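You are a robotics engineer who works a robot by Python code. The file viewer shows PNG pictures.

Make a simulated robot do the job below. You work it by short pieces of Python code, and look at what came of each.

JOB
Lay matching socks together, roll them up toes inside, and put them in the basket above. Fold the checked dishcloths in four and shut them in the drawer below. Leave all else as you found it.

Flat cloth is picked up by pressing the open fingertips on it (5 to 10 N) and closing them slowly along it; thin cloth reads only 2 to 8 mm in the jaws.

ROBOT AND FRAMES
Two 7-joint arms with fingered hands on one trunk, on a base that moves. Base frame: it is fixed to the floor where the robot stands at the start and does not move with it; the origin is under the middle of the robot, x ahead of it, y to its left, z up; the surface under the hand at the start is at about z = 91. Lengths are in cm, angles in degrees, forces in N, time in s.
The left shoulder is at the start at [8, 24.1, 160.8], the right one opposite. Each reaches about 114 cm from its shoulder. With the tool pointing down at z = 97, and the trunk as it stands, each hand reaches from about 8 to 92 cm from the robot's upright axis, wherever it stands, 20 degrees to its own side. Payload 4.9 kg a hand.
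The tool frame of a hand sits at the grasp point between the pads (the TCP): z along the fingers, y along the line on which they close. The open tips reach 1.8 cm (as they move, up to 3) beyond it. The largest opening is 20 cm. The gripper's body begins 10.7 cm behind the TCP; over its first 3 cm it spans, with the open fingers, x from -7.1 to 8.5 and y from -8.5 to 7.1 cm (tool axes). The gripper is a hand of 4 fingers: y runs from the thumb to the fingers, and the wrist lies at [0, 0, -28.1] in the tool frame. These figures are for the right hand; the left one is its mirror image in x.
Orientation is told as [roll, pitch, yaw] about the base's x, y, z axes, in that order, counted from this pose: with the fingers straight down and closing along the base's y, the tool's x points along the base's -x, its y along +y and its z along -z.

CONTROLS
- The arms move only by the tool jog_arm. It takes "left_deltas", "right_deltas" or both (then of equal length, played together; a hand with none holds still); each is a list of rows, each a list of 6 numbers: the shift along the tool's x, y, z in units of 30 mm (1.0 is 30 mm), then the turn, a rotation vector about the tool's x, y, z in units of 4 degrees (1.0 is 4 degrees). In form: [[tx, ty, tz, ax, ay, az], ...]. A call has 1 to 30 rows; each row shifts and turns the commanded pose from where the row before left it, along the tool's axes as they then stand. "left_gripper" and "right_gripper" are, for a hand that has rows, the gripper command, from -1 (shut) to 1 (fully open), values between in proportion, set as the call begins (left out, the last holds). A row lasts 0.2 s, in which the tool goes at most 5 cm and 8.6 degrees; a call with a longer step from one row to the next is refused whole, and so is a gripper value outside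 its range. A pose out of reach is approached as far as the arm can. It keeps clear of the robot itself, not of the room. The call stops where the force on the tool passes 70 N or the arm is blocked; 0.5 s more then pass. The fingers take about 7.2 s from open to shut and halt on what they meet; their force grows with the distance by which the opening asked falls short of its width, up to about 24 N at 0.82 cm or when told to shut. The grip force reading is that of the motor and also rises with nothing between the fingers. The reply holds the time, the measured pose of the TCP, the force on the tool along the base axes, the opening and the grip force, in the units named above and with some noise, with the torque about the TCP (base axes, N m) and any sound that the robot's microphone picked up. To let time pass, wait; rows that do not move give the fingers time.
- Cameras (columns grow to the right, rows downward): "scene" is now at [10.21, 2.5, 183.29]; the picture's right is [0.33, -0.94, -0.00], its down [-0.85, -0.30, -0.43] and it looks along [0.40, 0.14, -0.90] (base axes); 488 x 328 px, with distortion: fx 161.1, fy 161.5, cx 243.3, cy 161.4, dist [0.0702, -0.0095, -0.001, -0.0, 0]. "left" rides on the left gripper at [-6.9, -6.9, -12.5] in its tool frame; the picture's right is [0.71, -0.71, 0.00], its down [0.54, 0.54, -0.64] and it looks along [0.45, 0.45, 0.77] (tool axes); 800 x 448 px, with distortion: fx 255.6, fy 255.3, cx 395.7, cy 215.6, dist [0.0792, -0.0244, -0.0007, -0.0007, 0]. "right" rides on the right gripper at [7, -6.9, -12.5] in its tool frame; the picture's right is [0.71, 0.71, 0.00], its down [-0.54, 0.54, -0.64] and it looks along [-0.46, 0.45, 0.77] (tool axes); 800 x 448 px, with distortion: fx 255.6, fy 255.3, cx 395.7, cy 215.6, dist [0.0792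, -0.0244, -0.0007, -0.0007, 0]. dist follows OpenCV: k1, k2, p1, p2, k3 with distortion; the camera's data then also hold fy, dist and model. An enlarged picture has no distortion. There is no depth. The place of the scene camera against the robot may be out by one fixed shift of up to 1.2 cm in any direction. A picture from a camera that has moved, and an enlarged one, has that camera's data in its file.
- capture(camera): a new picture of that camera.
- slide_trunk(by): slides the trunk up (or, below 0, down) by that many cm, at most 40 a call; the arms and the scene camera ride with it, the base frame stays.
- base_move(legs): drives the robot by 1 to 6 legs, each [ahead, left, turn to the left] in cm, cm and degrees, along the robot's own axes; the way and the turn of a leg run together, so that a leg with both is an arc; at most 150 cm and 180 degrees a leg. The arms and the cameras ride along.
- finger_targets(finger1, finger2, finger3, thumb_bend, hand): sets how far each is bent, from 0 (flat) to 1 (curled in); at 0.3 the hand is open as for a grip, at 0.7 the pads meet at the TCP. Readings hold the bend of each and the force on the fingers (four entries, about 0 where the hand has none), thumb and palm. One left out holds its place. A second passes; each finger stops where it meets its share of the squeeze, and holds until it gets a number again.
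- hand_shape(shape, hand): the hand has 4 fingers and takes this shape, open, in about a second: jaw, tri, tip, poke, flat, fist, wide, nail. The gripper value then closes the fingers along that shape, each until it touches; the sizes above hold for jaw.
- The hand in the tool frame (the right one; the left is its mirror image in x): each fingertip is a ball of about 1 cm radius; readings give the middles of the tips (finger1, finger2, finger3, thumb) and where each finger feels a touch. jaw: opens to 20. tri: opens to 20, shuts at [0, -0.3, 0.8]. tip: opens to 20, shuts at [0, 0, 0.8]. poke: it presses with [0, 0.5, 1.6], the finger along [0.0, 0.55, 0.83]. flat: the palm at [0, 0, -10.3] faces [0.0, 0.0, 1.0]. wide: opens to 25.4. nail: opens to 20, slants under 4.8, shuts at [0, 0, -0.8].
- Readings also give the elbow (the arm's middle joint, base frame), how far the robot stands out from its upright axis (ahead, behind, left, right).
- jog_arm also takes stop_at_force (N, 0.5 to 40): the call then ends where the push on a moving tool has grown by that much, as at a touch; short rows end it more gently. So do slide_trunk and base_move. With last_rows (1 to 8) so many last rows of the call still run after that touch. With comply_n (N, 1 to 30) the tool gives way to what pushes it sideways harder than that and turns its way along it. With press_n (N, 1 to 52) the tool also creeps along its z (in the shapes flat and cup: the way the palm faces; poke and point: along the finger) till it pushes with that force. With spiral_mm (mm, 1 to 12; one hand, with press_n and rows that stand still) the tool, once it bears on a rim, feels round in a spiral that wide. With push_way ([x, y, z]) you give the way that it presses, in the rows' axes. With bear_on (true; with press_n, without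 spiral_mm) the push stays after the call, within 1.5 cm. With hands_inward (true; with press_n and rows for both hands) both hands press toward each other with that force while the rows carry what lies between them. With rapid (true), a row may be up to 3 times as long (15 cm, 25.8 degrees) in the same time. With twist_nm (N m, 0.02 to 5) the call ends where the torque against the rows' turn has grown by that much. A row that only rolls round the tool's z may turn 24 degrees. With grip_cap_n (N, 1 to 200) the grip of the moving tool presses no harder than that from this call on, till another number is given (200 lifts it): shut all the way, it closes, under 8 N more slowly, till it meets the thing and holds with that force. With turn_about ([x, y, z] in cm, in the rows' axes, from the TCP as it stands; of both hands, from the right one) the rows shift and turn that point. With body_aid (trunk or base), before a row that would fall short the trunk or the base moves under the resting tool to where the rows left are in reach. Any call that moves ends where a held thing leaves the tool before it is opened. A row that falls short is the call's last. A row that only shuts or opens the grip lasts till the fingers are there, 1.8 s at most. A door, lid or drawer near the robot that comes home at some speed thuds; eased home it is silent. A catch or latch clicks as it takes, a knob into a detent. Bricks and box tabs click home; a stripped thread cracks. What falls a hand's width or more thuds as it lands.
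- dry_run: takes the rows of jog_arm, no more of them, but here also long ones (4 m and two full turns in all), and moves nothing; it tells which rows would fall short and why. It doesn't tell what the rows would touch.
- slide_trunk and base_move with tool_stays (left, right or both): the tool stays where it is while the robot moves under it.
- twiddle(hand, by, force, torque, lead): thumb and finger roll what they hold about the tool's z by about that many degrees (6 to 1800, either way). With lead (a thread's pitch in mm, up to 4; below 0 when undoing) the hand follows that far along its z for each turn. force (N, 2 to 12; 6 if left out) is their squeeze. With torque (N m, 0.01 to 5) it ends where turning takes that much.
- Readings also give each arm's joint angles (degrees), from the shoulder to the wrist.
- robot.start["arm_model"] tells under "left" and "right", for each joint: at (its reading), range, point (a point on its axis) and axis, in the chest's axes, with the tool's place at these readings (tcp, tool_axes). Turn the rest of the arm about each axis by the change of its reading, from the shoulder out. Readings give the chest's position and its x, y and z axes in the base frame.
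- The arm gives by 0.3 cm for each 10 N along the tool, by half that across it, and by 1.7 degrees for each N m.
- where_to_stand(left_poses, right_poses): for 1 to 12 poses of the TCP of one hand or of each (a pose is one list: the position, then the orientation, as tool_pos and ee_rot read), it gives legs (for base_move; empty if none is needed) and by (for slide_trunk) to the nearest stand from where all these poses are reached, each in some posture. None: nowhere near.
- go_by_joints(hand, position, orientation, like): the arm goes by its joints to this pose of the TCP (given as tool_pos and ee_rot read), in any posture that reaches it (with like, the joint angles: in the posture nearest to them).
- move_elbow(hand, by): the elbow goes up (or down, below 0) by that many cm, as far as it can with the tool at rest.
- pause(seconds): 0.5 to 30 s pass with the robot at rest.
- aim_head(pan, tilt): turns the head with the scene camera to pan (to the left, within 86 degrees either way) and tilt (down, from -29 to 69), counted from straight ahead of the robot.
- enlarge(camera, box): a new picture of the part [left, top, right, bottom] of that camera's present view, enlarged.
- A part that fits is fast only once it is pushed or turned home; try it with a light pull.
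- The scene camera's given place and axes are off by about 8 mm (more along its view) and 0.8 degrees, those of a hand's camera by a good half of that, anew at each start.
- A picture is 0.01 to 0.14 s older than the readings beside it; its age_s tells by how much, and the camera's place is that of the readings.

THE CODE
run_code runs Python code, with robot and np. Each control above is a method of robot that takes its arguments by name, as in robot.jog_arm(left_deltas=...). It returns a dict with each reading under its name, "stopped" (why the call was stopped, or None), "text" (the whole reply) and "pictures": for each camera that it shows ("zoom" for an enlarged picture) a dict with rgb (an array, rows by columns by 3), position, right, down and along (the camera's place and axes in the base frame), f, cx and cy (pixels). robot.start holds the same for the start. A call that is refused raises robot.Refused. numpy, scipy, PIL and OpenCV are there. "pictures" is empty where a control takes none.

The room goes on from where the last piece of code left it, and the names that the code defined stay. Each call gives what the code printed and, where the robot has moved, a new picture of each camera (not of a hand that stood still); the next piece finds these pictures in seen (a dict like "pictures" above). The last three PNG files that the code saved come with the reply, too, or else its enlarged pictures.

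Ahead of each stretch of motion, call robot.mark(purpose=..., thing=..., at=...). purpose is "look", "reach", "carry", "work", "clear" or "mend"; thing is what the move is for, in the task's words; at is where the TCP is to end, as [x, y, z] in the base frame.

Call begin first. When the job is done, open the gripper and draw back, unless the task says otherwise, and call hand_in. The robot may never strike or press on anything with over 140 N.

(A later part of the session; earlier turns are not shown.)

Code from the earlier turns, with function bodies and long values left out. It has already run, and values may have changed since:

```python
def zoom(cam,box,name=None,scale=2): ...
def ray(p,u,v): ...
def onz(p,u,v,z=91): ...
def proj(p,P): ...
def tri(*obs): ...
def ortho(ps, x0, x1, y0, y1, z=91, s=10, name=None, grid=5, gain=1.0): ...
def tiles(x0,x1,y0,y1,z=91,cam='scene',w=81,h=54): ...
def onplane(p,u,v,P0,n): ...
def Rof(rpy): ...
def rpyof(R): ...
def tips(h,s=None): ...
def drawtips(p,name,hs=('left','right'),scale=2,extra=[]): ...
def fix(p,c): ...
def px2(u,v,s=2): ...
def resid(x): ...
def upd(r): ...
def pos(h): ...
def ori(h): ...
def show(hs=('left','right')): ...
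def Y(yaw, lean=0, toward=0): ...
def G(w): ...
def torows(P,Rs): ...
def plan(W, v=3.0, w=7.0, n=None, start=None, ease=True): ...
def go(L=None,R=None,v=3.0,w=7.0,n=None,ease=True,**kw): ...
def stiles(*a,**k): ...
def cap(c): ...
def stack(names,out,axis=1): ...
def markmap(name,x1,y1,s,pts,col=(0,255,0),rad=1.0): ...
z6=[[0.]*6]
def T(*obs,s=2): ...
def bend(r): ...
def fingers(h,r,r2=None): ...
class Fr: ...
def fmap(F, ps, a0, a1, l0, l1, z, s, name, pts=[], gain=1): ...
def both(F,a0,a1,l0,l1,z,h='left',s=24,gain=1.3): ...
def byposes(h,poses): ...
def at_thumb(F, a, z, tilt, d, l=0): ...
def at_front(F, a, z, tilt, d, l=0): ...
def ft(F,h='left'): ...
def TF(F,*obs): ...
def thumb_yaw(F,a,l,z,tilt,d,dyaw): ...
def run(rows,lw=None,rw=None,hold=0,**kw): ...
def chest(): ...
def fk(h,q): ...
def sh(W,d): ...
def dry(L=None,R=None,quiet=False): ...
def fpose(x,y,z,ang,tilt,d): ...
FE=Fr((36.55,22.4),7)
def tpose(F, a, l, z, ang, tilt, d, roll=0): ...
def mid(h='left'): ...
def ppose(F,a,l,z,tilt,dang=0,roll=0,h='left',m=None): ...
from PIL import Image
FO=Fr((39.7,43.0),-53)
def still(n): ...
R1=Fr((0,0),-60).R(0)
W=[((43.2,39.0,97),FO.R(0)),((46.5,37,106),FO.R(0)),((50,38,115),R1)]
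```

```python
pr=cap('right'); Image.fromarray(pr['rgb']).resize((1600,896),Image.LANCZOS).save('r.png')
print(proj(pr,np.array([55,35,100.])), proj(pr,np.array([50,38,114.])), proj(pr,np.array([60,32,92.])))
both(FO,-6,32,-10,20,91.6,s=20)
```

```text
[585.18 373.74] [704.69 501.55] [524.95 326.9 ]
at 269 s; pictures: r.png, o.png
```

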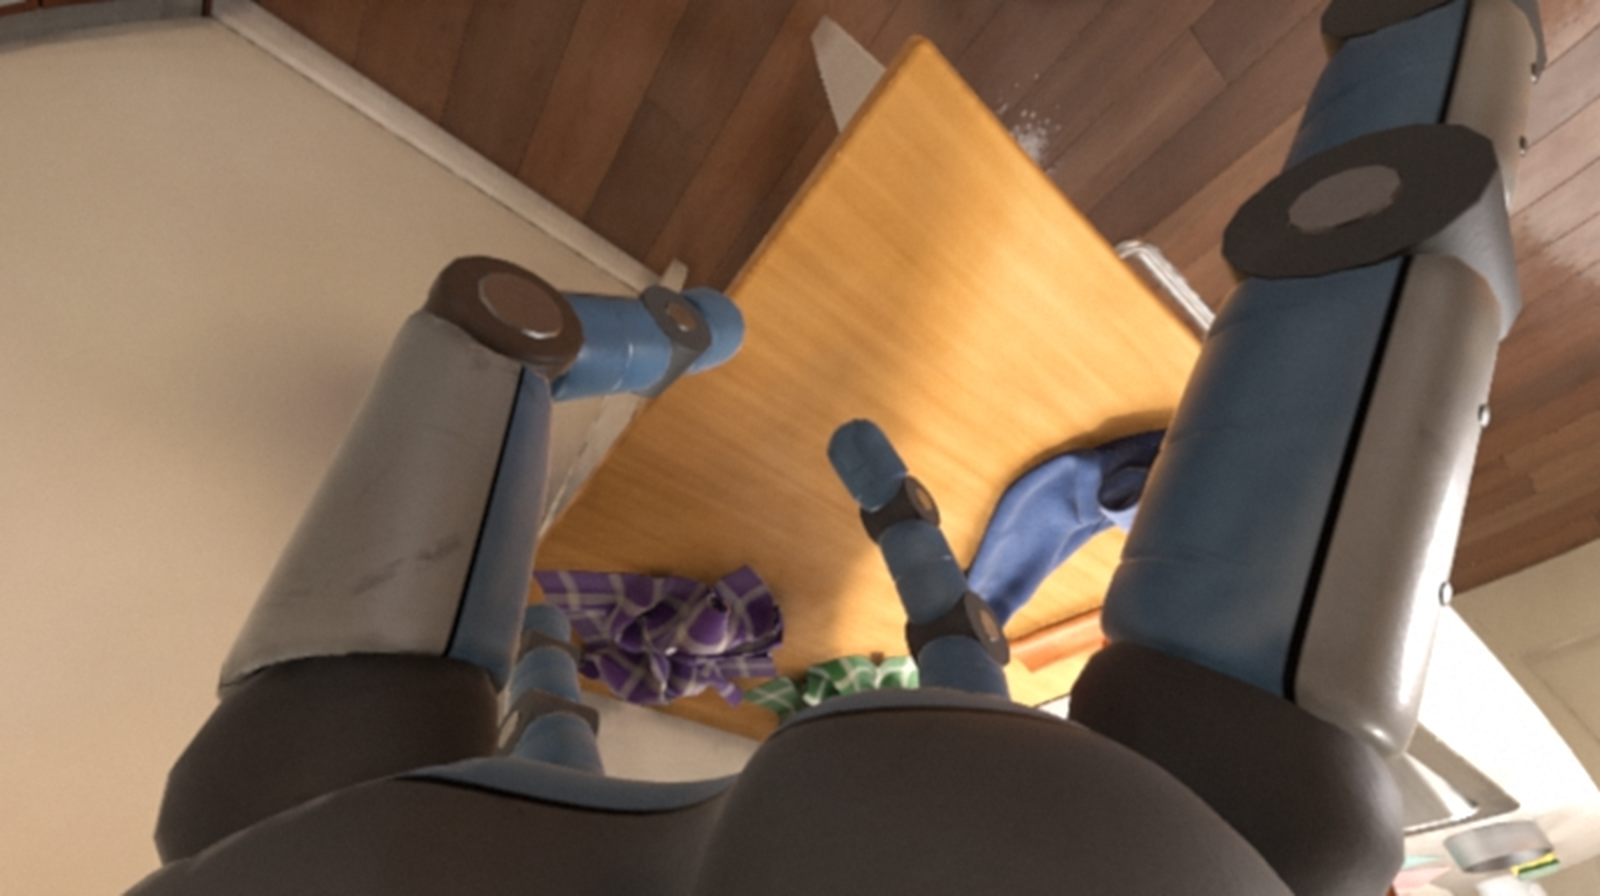

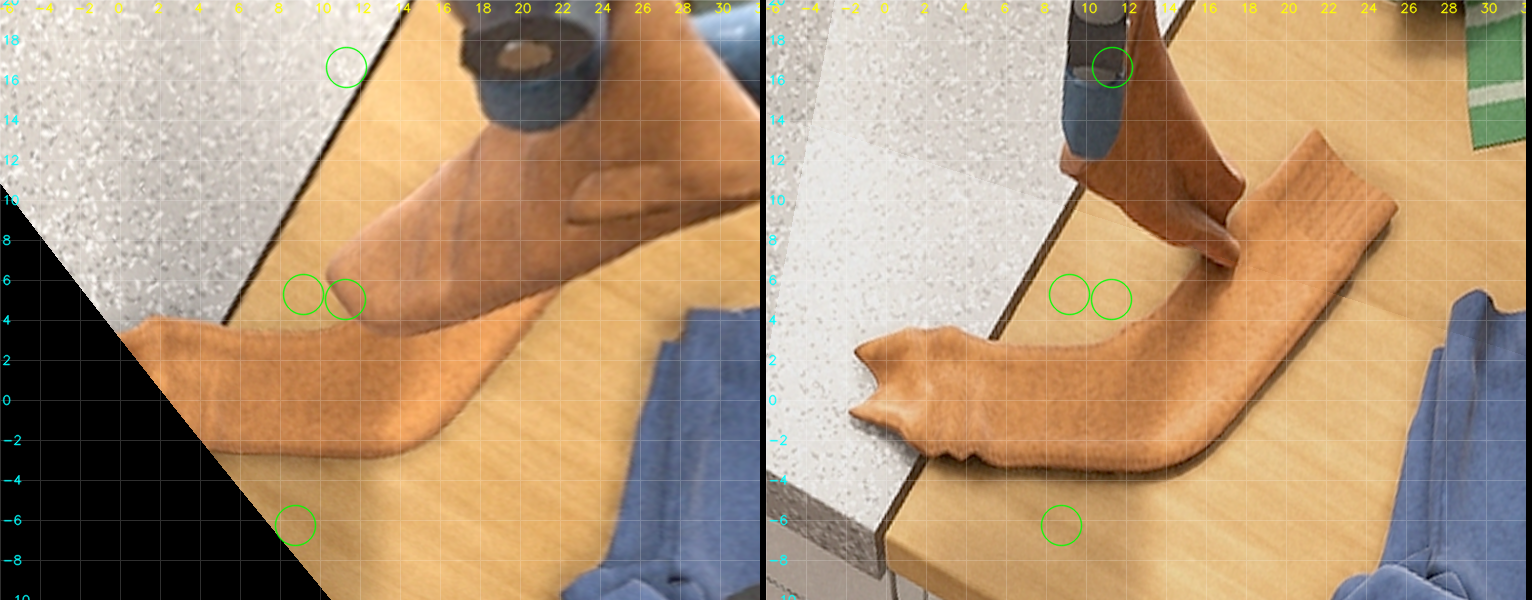

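```python
FD=Fr((61.1,26.9),-38)
W=[((51,37.3,119.5),Fr((0,0),-56).R(0)),((58,30.5,120.7),Fr((0,0),-45).R(0)),(FD.O+FD.u*3.5+[0,0,120.2],FD.R(0))]
if dry(L=W):
    robot.mark(purpose='mend',thing='orange socks',at=list(map(float,W[-1][0])))
    r=go(L=W,v=1.5,w=5)
    show(['left'])
    zoom('left',[290,60,510,300],'b',2); zoom('scene',[200,75,270,140],'a',2)
```

```text
every row is in reach
t 277.1 stopped None
  left p [63.71, 24.71, 120.3] rpy [0.3, 0.0, -128.3] F [-0.1, -0.7, 1.1] w 0.7 g 14.2 ff [0.0, 0.0, 0.0, 0.0, 0.1, 0.1]
     j [39.9, 96.3, -100.1, 84.0, 97.1, -80.2, 4.6] elb [30.1, 49.5, 155.0] tips [[-11.49, 0.03, 0.61], [-0.14, 1.34, 0.76], [11.54, -0.04, 0.65], [0.02, -0.89, 0.75]]
at 278 s; pictures: scene, left, b.png, a.png
```

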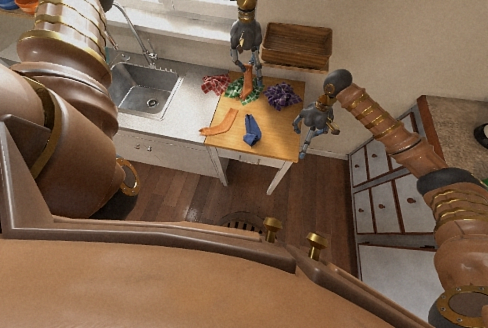

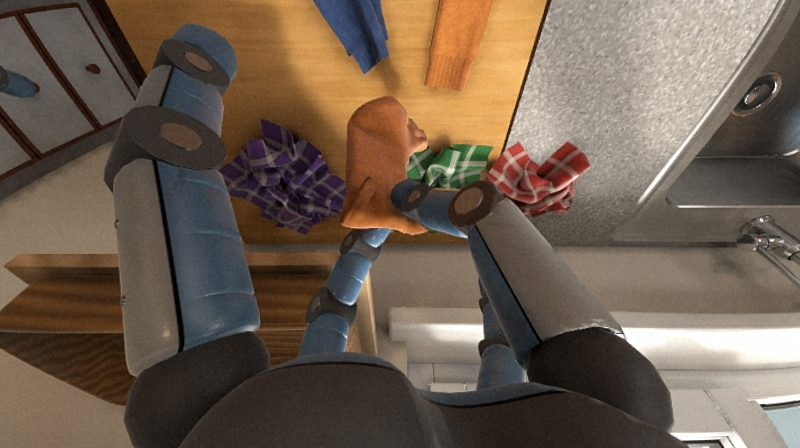

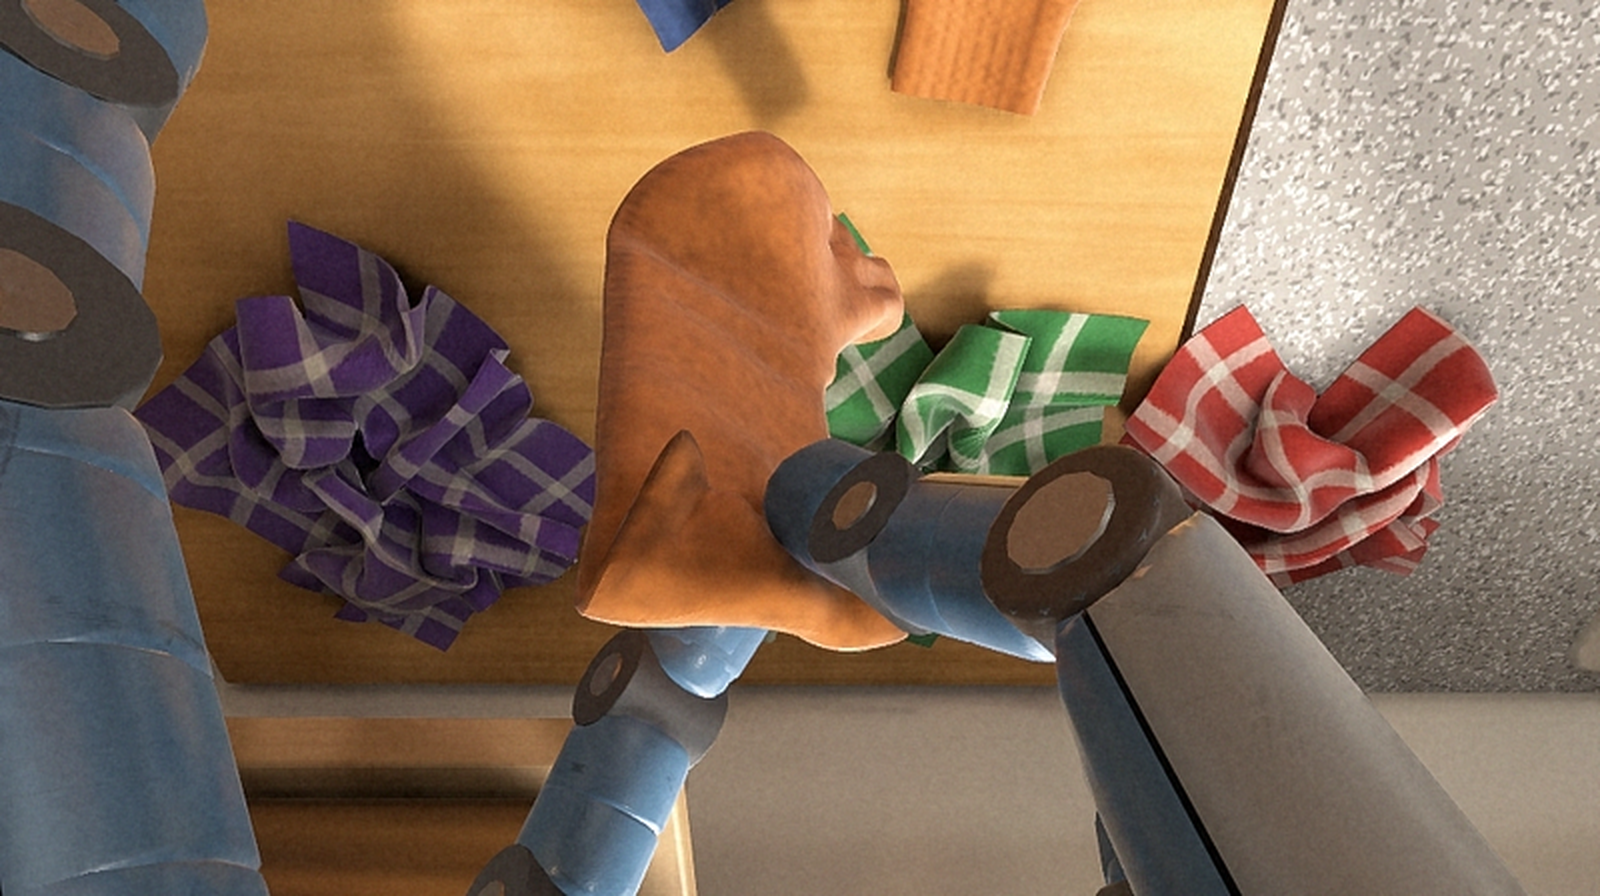

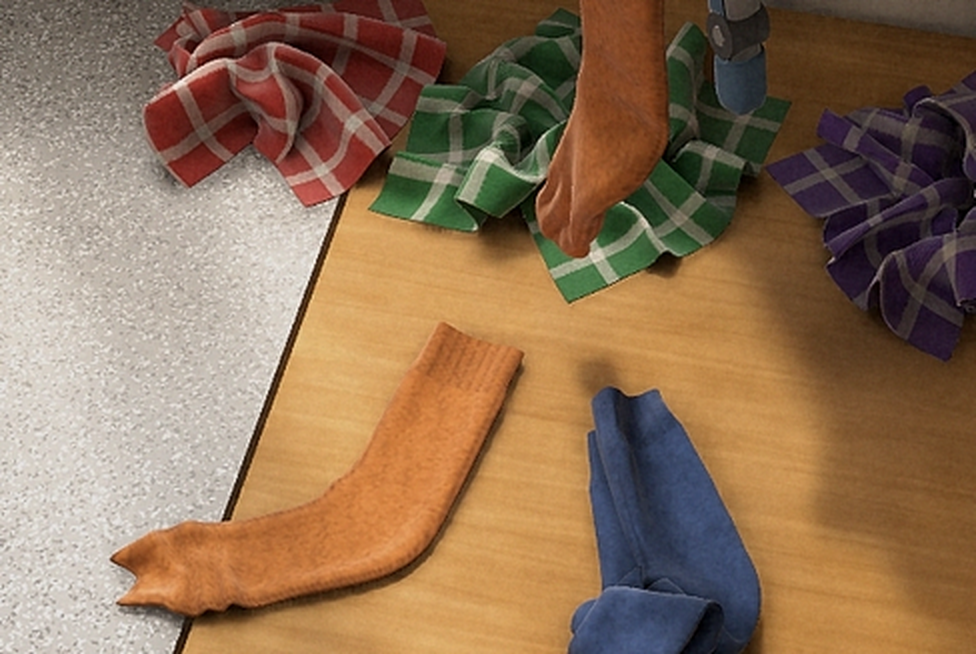

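```python
print('cuff low',TF(FD,('b',840,228),('a',578,255)))
print('cuff up',TF(FD,('b',897,300),('a',540,222)))
print('heel',TF(FD,('b',612,225),('a',666,128)))
print('Lcuff',TF(FD,('b',893,92),('a',523,352)),TF(FD,('b',1032,114),('a',442,323)))
print(FD.of(tips('left')[[1,3]].mean(0)))
for n,(a,l) in dict(toe=(-0.5,0.8),heel=(13.5,-0.3),cuff=(23.3,11.5)).items(): print(n,FD.of(FO.O+FO.u*a+FO.v*l))
```

```text
cuff low (array([ 5.19,  4.07, 95.33]), [0.4, 0.4])
cuff up (array([ 5.62,  8.49, 94.1 ]), [0.11, 0.11])
heel (array([  5.2 ,  -4.16, 110.74]), [0.25, 0.25])
Lcuff (array([ 0.84,  3.16, 90.49]), [0.15, 0.15]) (array([-2.53,  7.43, 91.2 ]), [0.26, 0.26])
[  3.63  -0.18 119.55]
toe [-27.05   0.41   0.  ]
heel [-13.81  -4.27   0.  ]
cuff [-1.29  4.59  0.  ]
at 278 s; pictures: none, as the robot has not moved
```

```python
def FP(F,a,l,z): return F.O+F.u*a+F.v*l+np.array([0,0,z])
W=[(FP(FD,1.0,-1.1,118.0),FD.R(0)),(FP(FD,-2.5,-1.5,115.3),None),(FP(FD,-8,-1.5,110),None),(FP(FD,-15,-1.5,103.3),None)]
robot.mark(purpose='carry',thing='orange socks',at=list(map(float,W[-1][0])))
r=go(L=W,v=1.4,w=5)
show(['left'])
zoom('left',[290,60,510,330],'b',2); zoom('scene',[190,95,250,145],'a',2); both(FO,-6,32,-10,20,91.8,s=20)
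```

```text
t 283.1 stopped None
  left p [48.38, 35.0, 103.31] rpy [-0.1, 0.0, -128.1] F [1.1, -1.0, 1.2] w 0.7 g 14.3 ff [0.0, 0.0, 0.1, 0.0, 0.0, 0.0]
     j [59.0, 88.8, -113.9, 105.5, 81.8, -67.3, 10.4] elb [19.6, 60.4, 148.2] tips [[-11.49, 0.03, 0.61], [-0.14, 1.34, 0.76], [11.54, -0.04, 0.65], [0.02, -0.89, 0.75]]
at 283 s; pictures: scene, left, b.png, a.png, o.png
```

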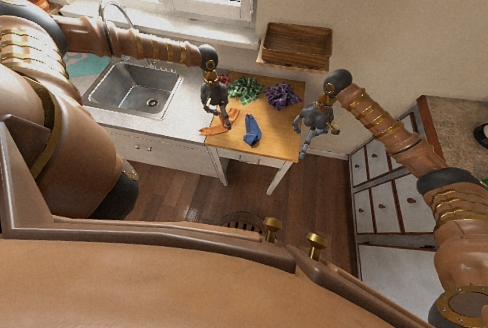

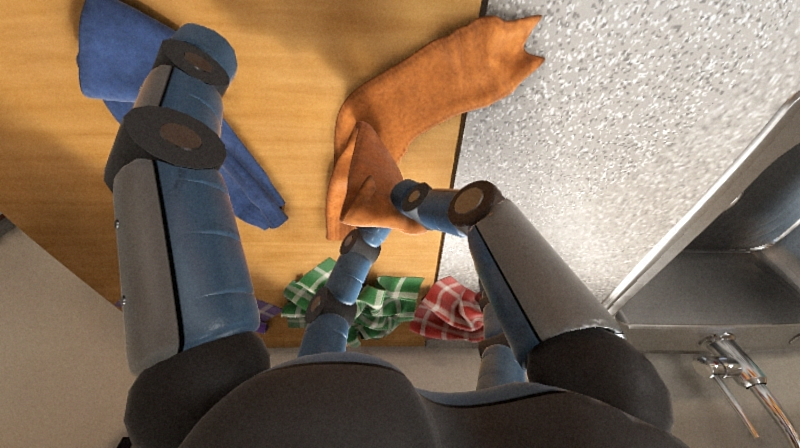

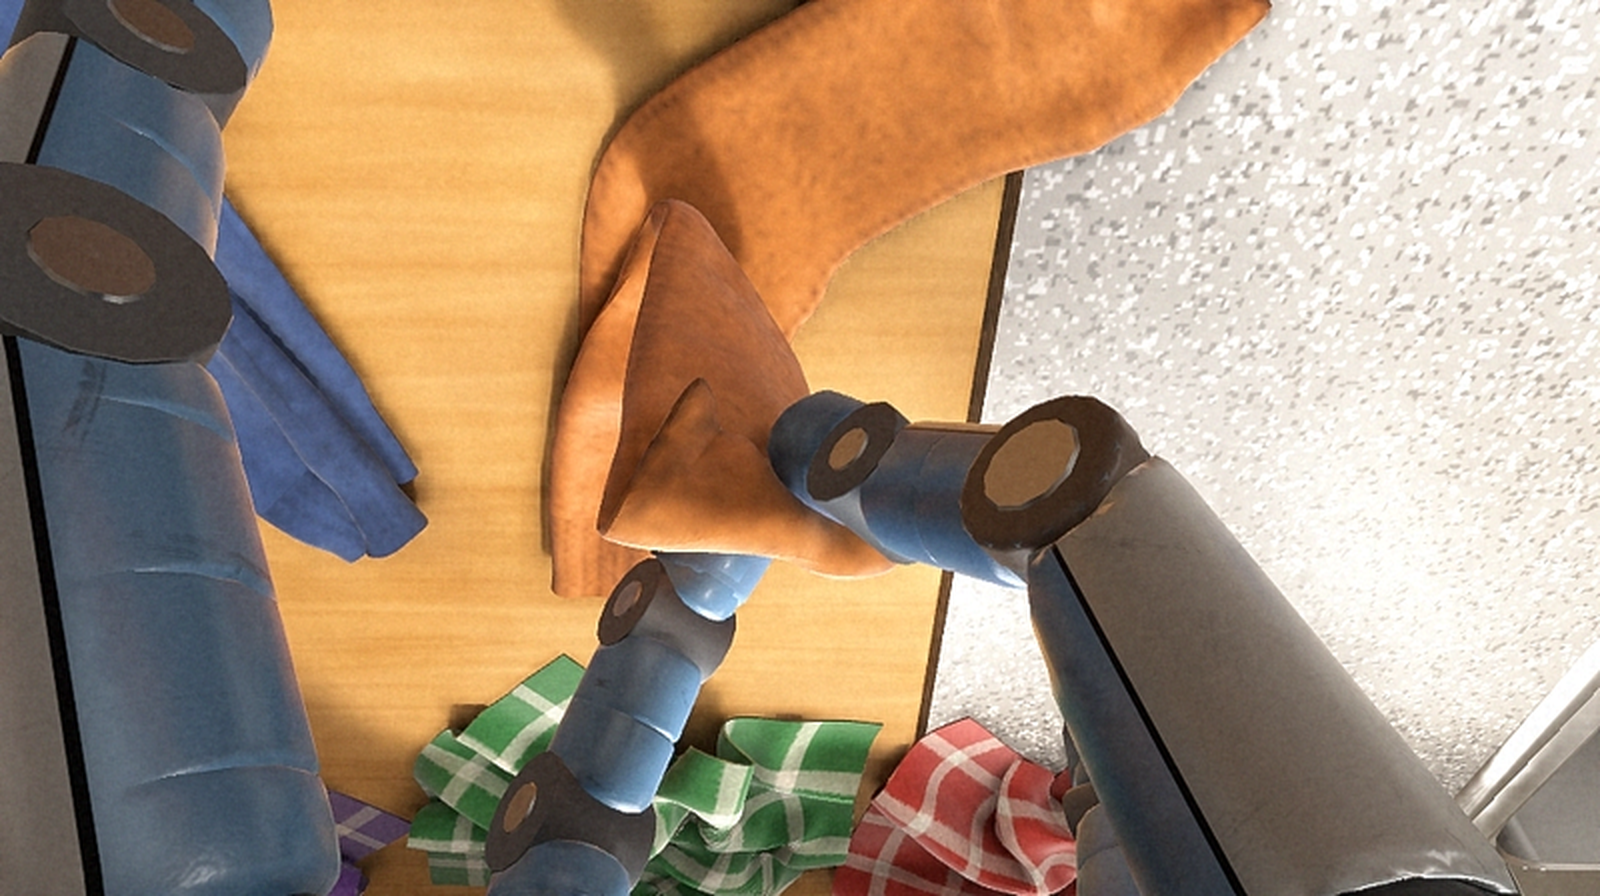

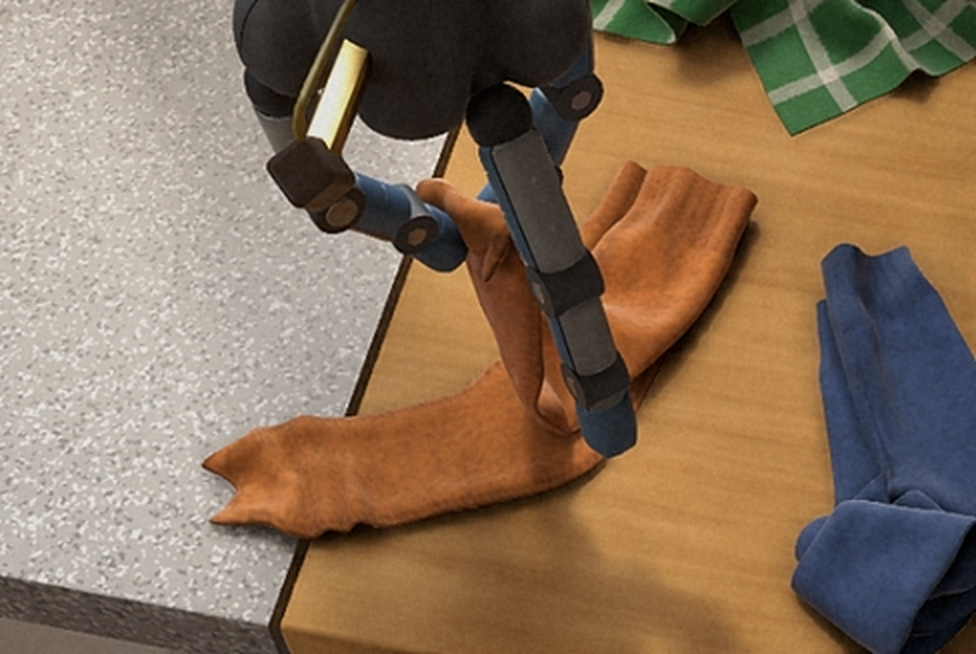

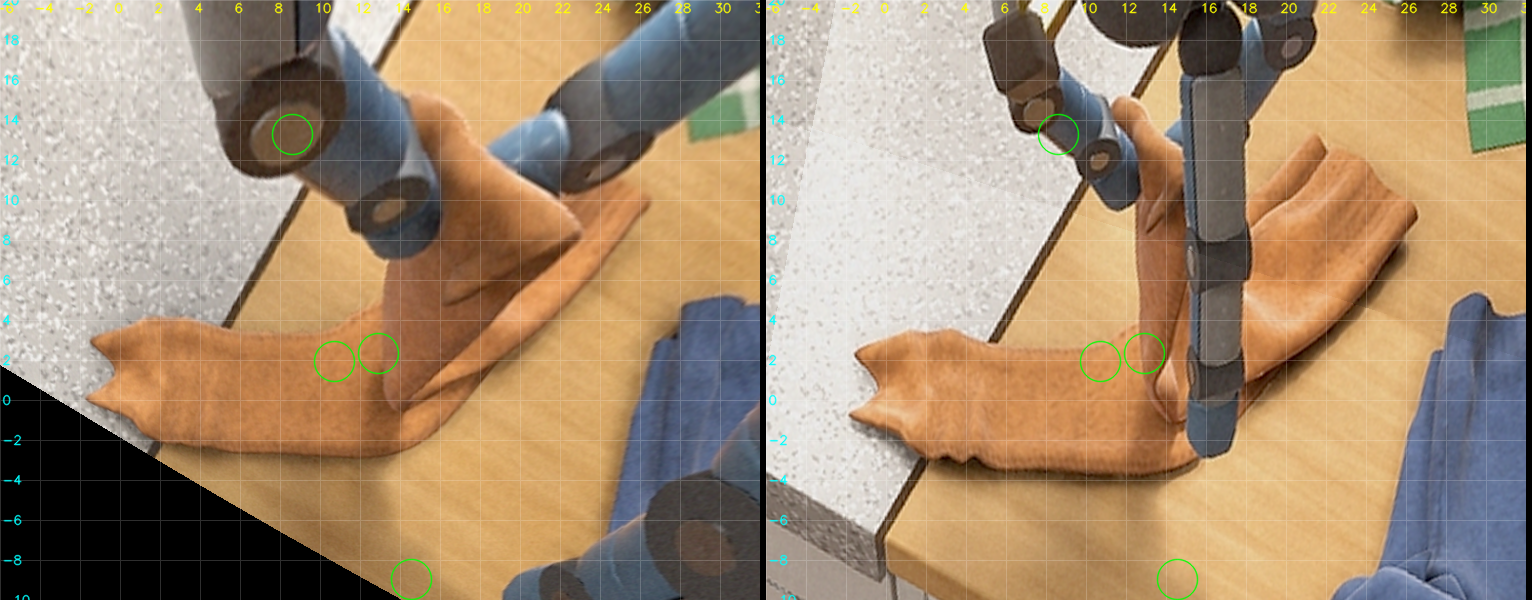

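```python
W=[(FP(FO,7.5,0.8,99.3),Fr((0,0),-47).R(0)),(FP(FO,3.9,0.4,96.2),FO.R(0))]
robot.mark(purpose='carry',thing='orange socks',at=list(map(float,W[-1][0])))
r=go(L=W,v=1.3,w=4)
show(['left'])
zoom('left',[290,90,510,290],'b',2); zoom('scene',[190,100,245,145],'a',2); both(FO,-6,32,-10,20,91.8,s=20)
```

```text
t 286.1 stopped None
  left p [42.37, 40.18, 96.17] rpy [0.0, 0.0, -143.1] F [0.0, -0.6, 1.0] w 0.7 g 13.8 ff [0.0, 0.1, 0.1, 0.1, 0.0, 0.0]
     j [65.8, 86.5, -122.5, 107.9, 74.8, -60.4, -5.9] elb [14.7, 63.2, 145.8] tips [[-11.49, 0.03, 0.61], [-0.08, 1.32, 0.72], [11.54, -0.04, 0.65], [0.02, -0.89, 0.75]]
at 286 s; pictures: scene, left, b.png, a.png, o.png
```

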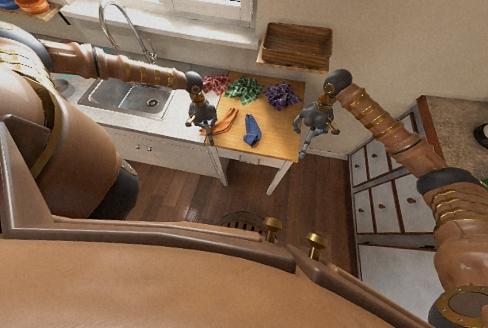

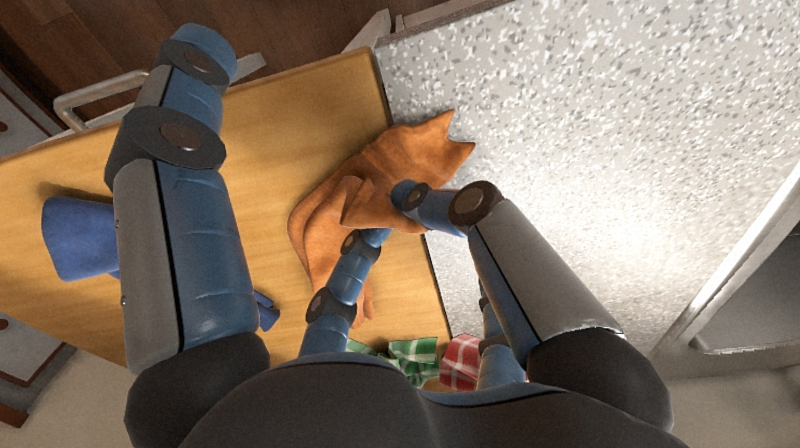

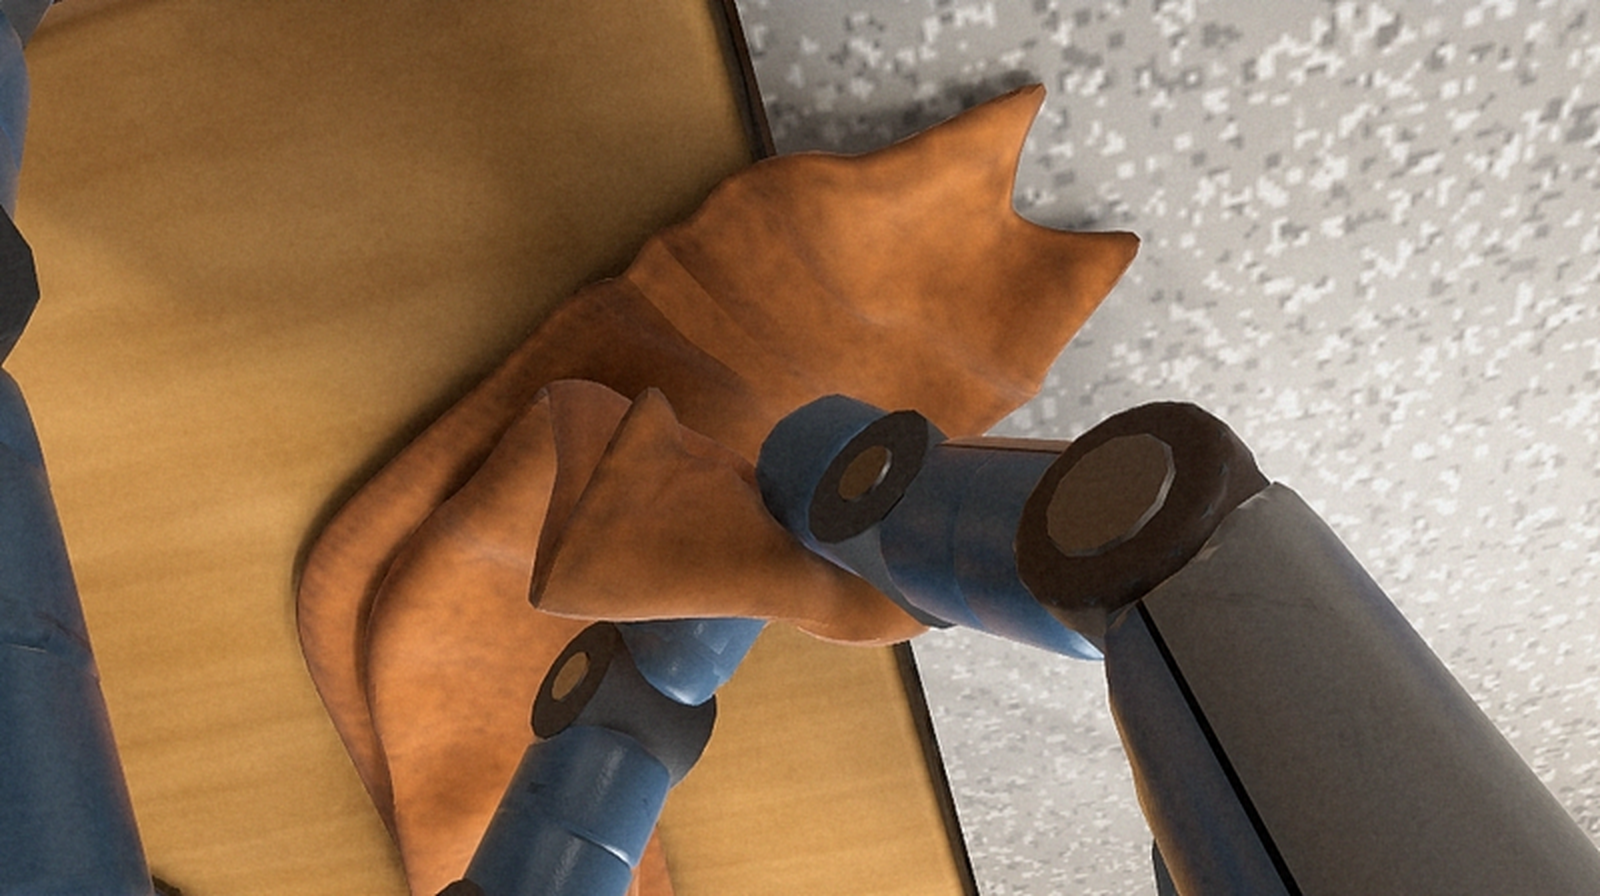

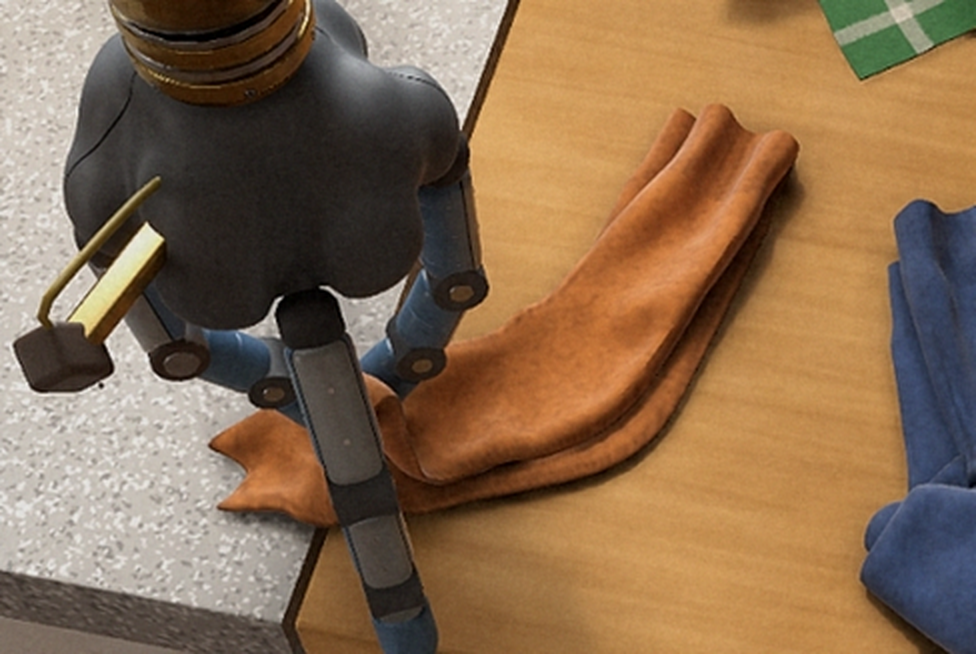

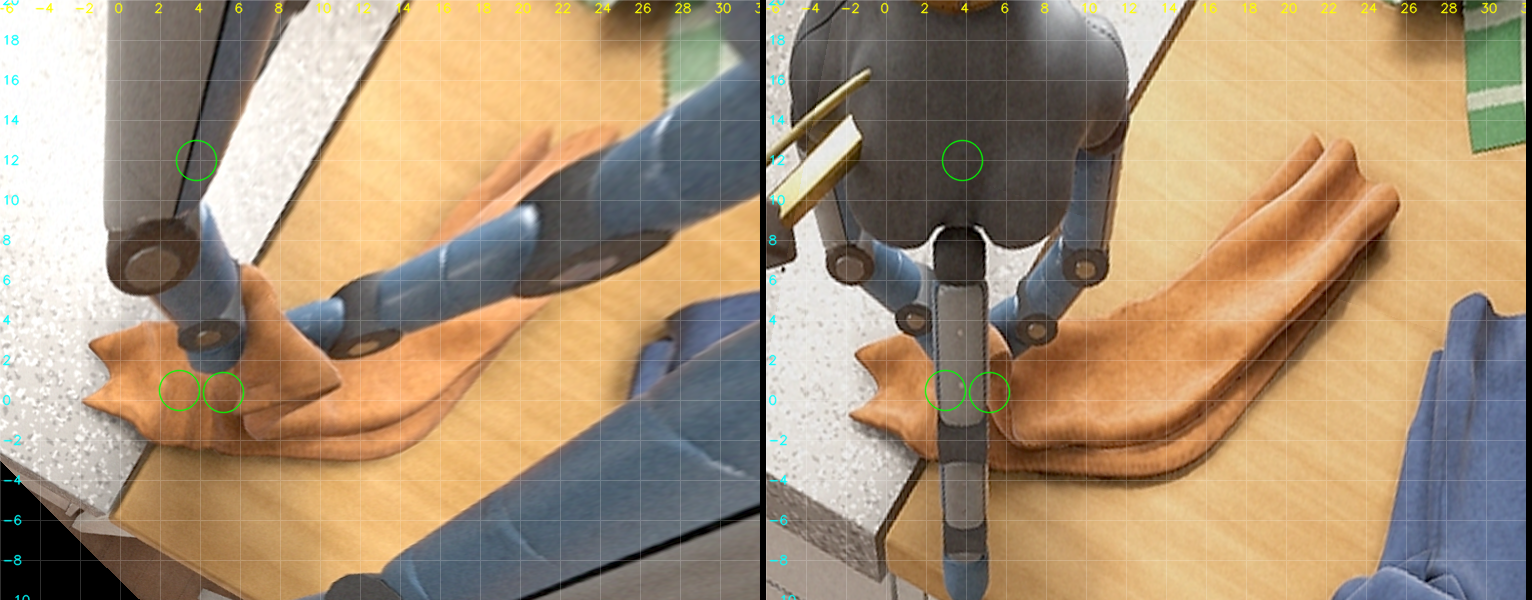

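```python
W=[(FP(FO,4.2,-0.3,96.0),FO.R(6))]
robot.mark(purpose='clear',thing='orange socks',at=list(map(float,W[-1][0])))
r=go(L=W,v=0.6,w=4,n=3)
r=go(L=[(FP(FO,4.0,-0.3,97.5),FO.R(3))],n=8,lw=4.5)
show(['left'])
zoom('left',[290,90,510,290],'b',2); zoom('scene',[190,100,245,145],'a',2); both(FO,-6,32,-10,20,91.8,s=20)
```

```text
t 290.4 stopped None
  left p [41.78, 39.66, 97.5] rpy [-3.0, -0.1, -142.7] F [-0.9, -1.0, 0.9] w 4.64 g 0.0 ff [0.0, 0.0, 0.0, 0.1, 0.1, 0.0]
     j [64.3, 87.6, -121.8, 109.2, 75.6, -63.9, -3.4] elb [15.8, 62.7, 146.7] tips [[-14.63, 0.0, -1.34], [0.07, 3.22, 0.76], [13.63, 0.0, -0.58], [0.0, -3.28, 0.8]]
at 290 s; pictures: scene, left, b.png, a.png, o.png
```

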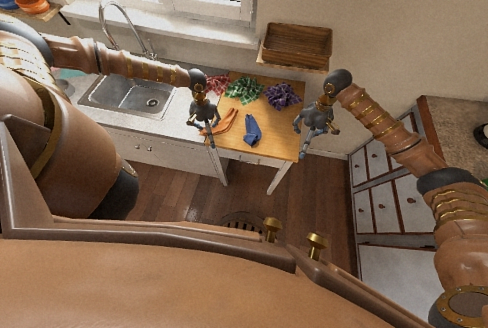

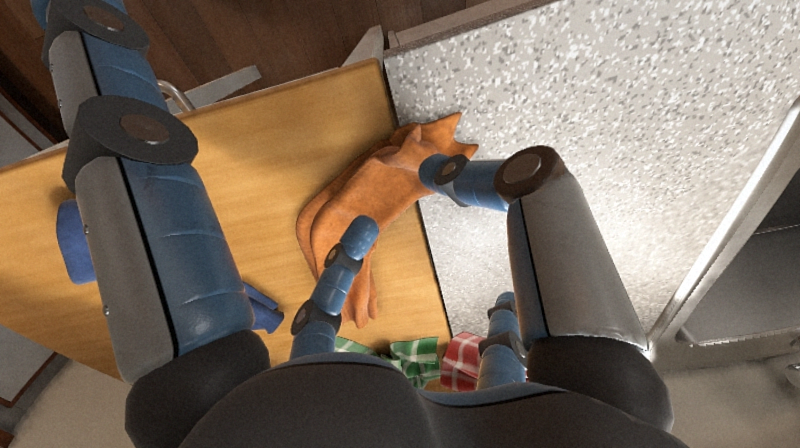

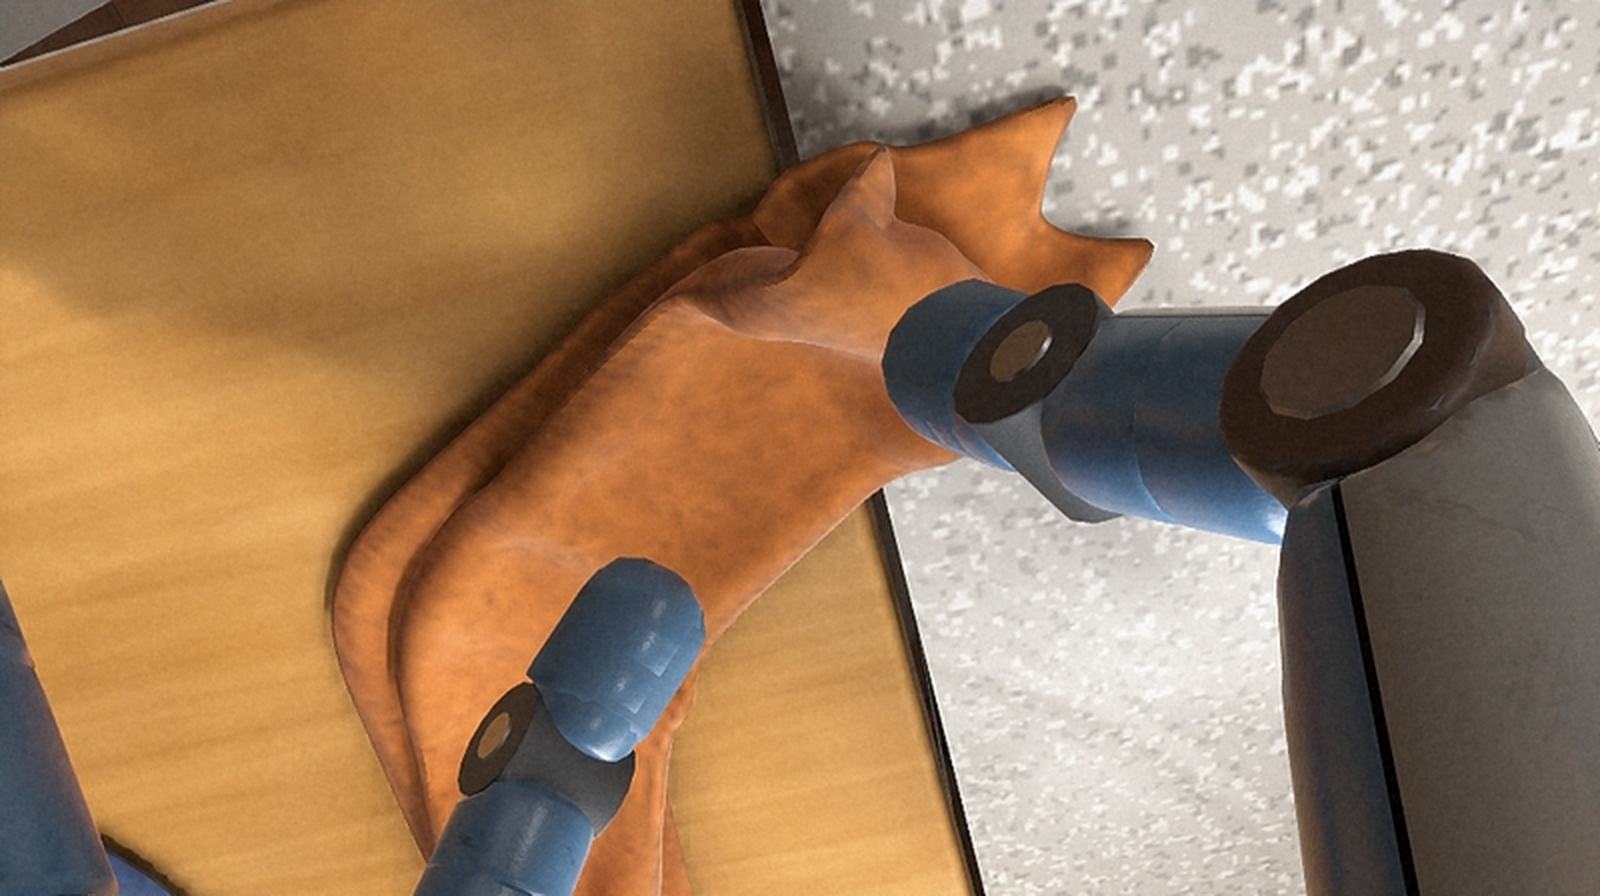

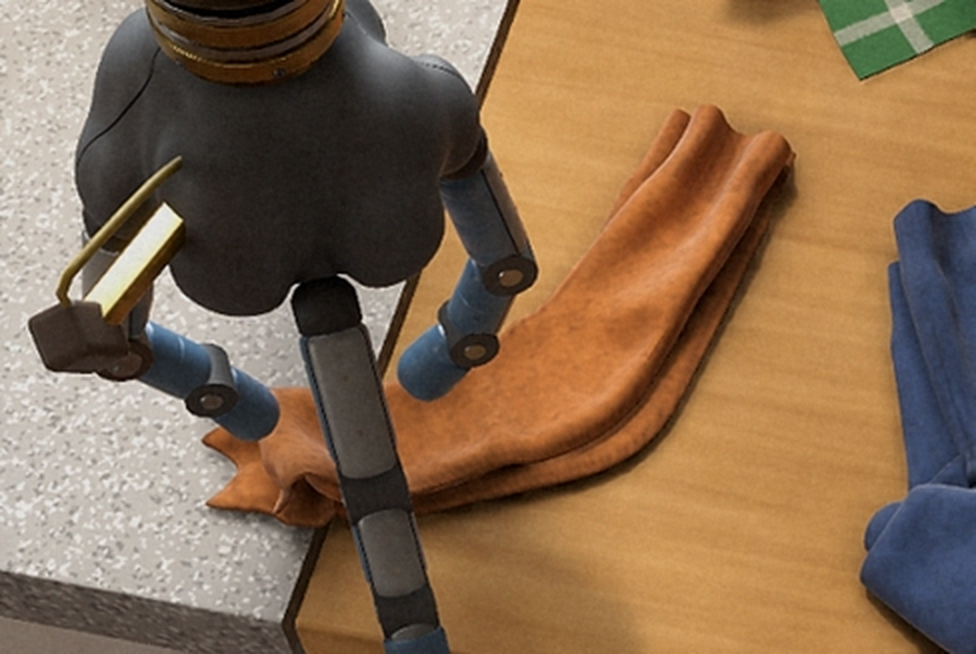

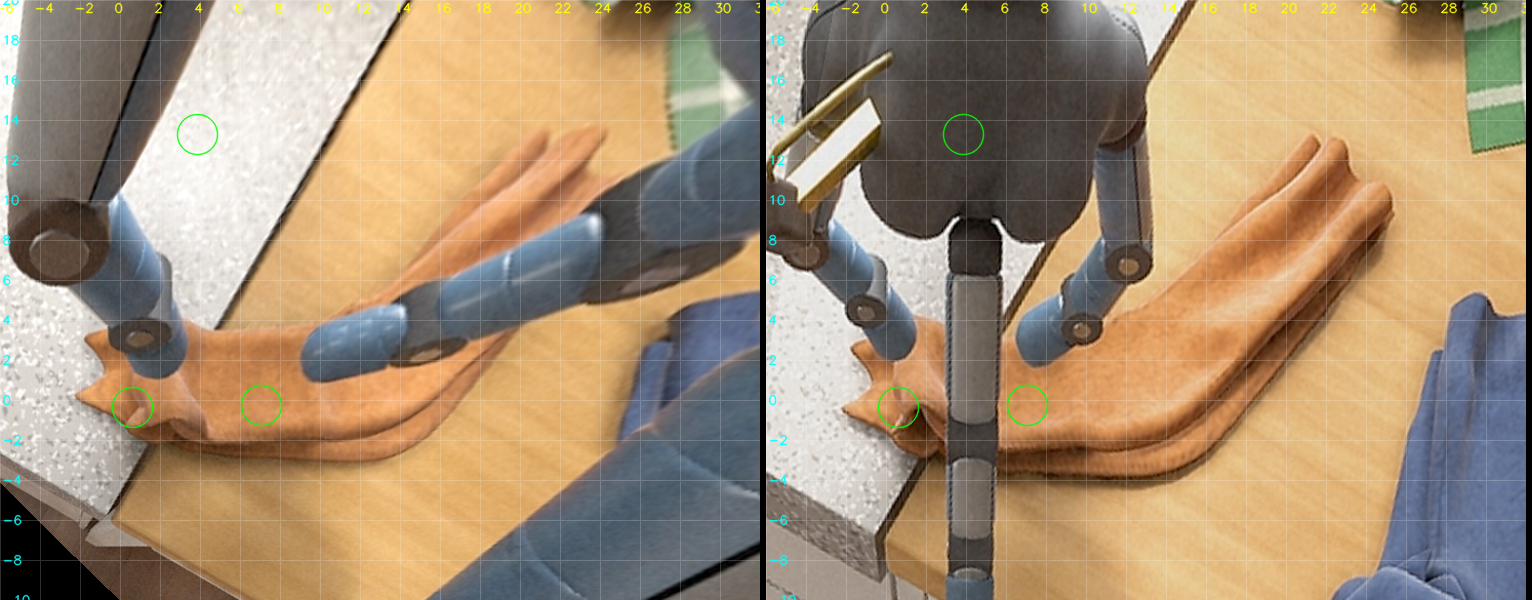

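```python
both(FE,-8,24,6,34,91.28,s=22)
zoom('left',[350,0,600,120],'b',2)
```

```text
at 290 s; pictures: o.png, b.png
```

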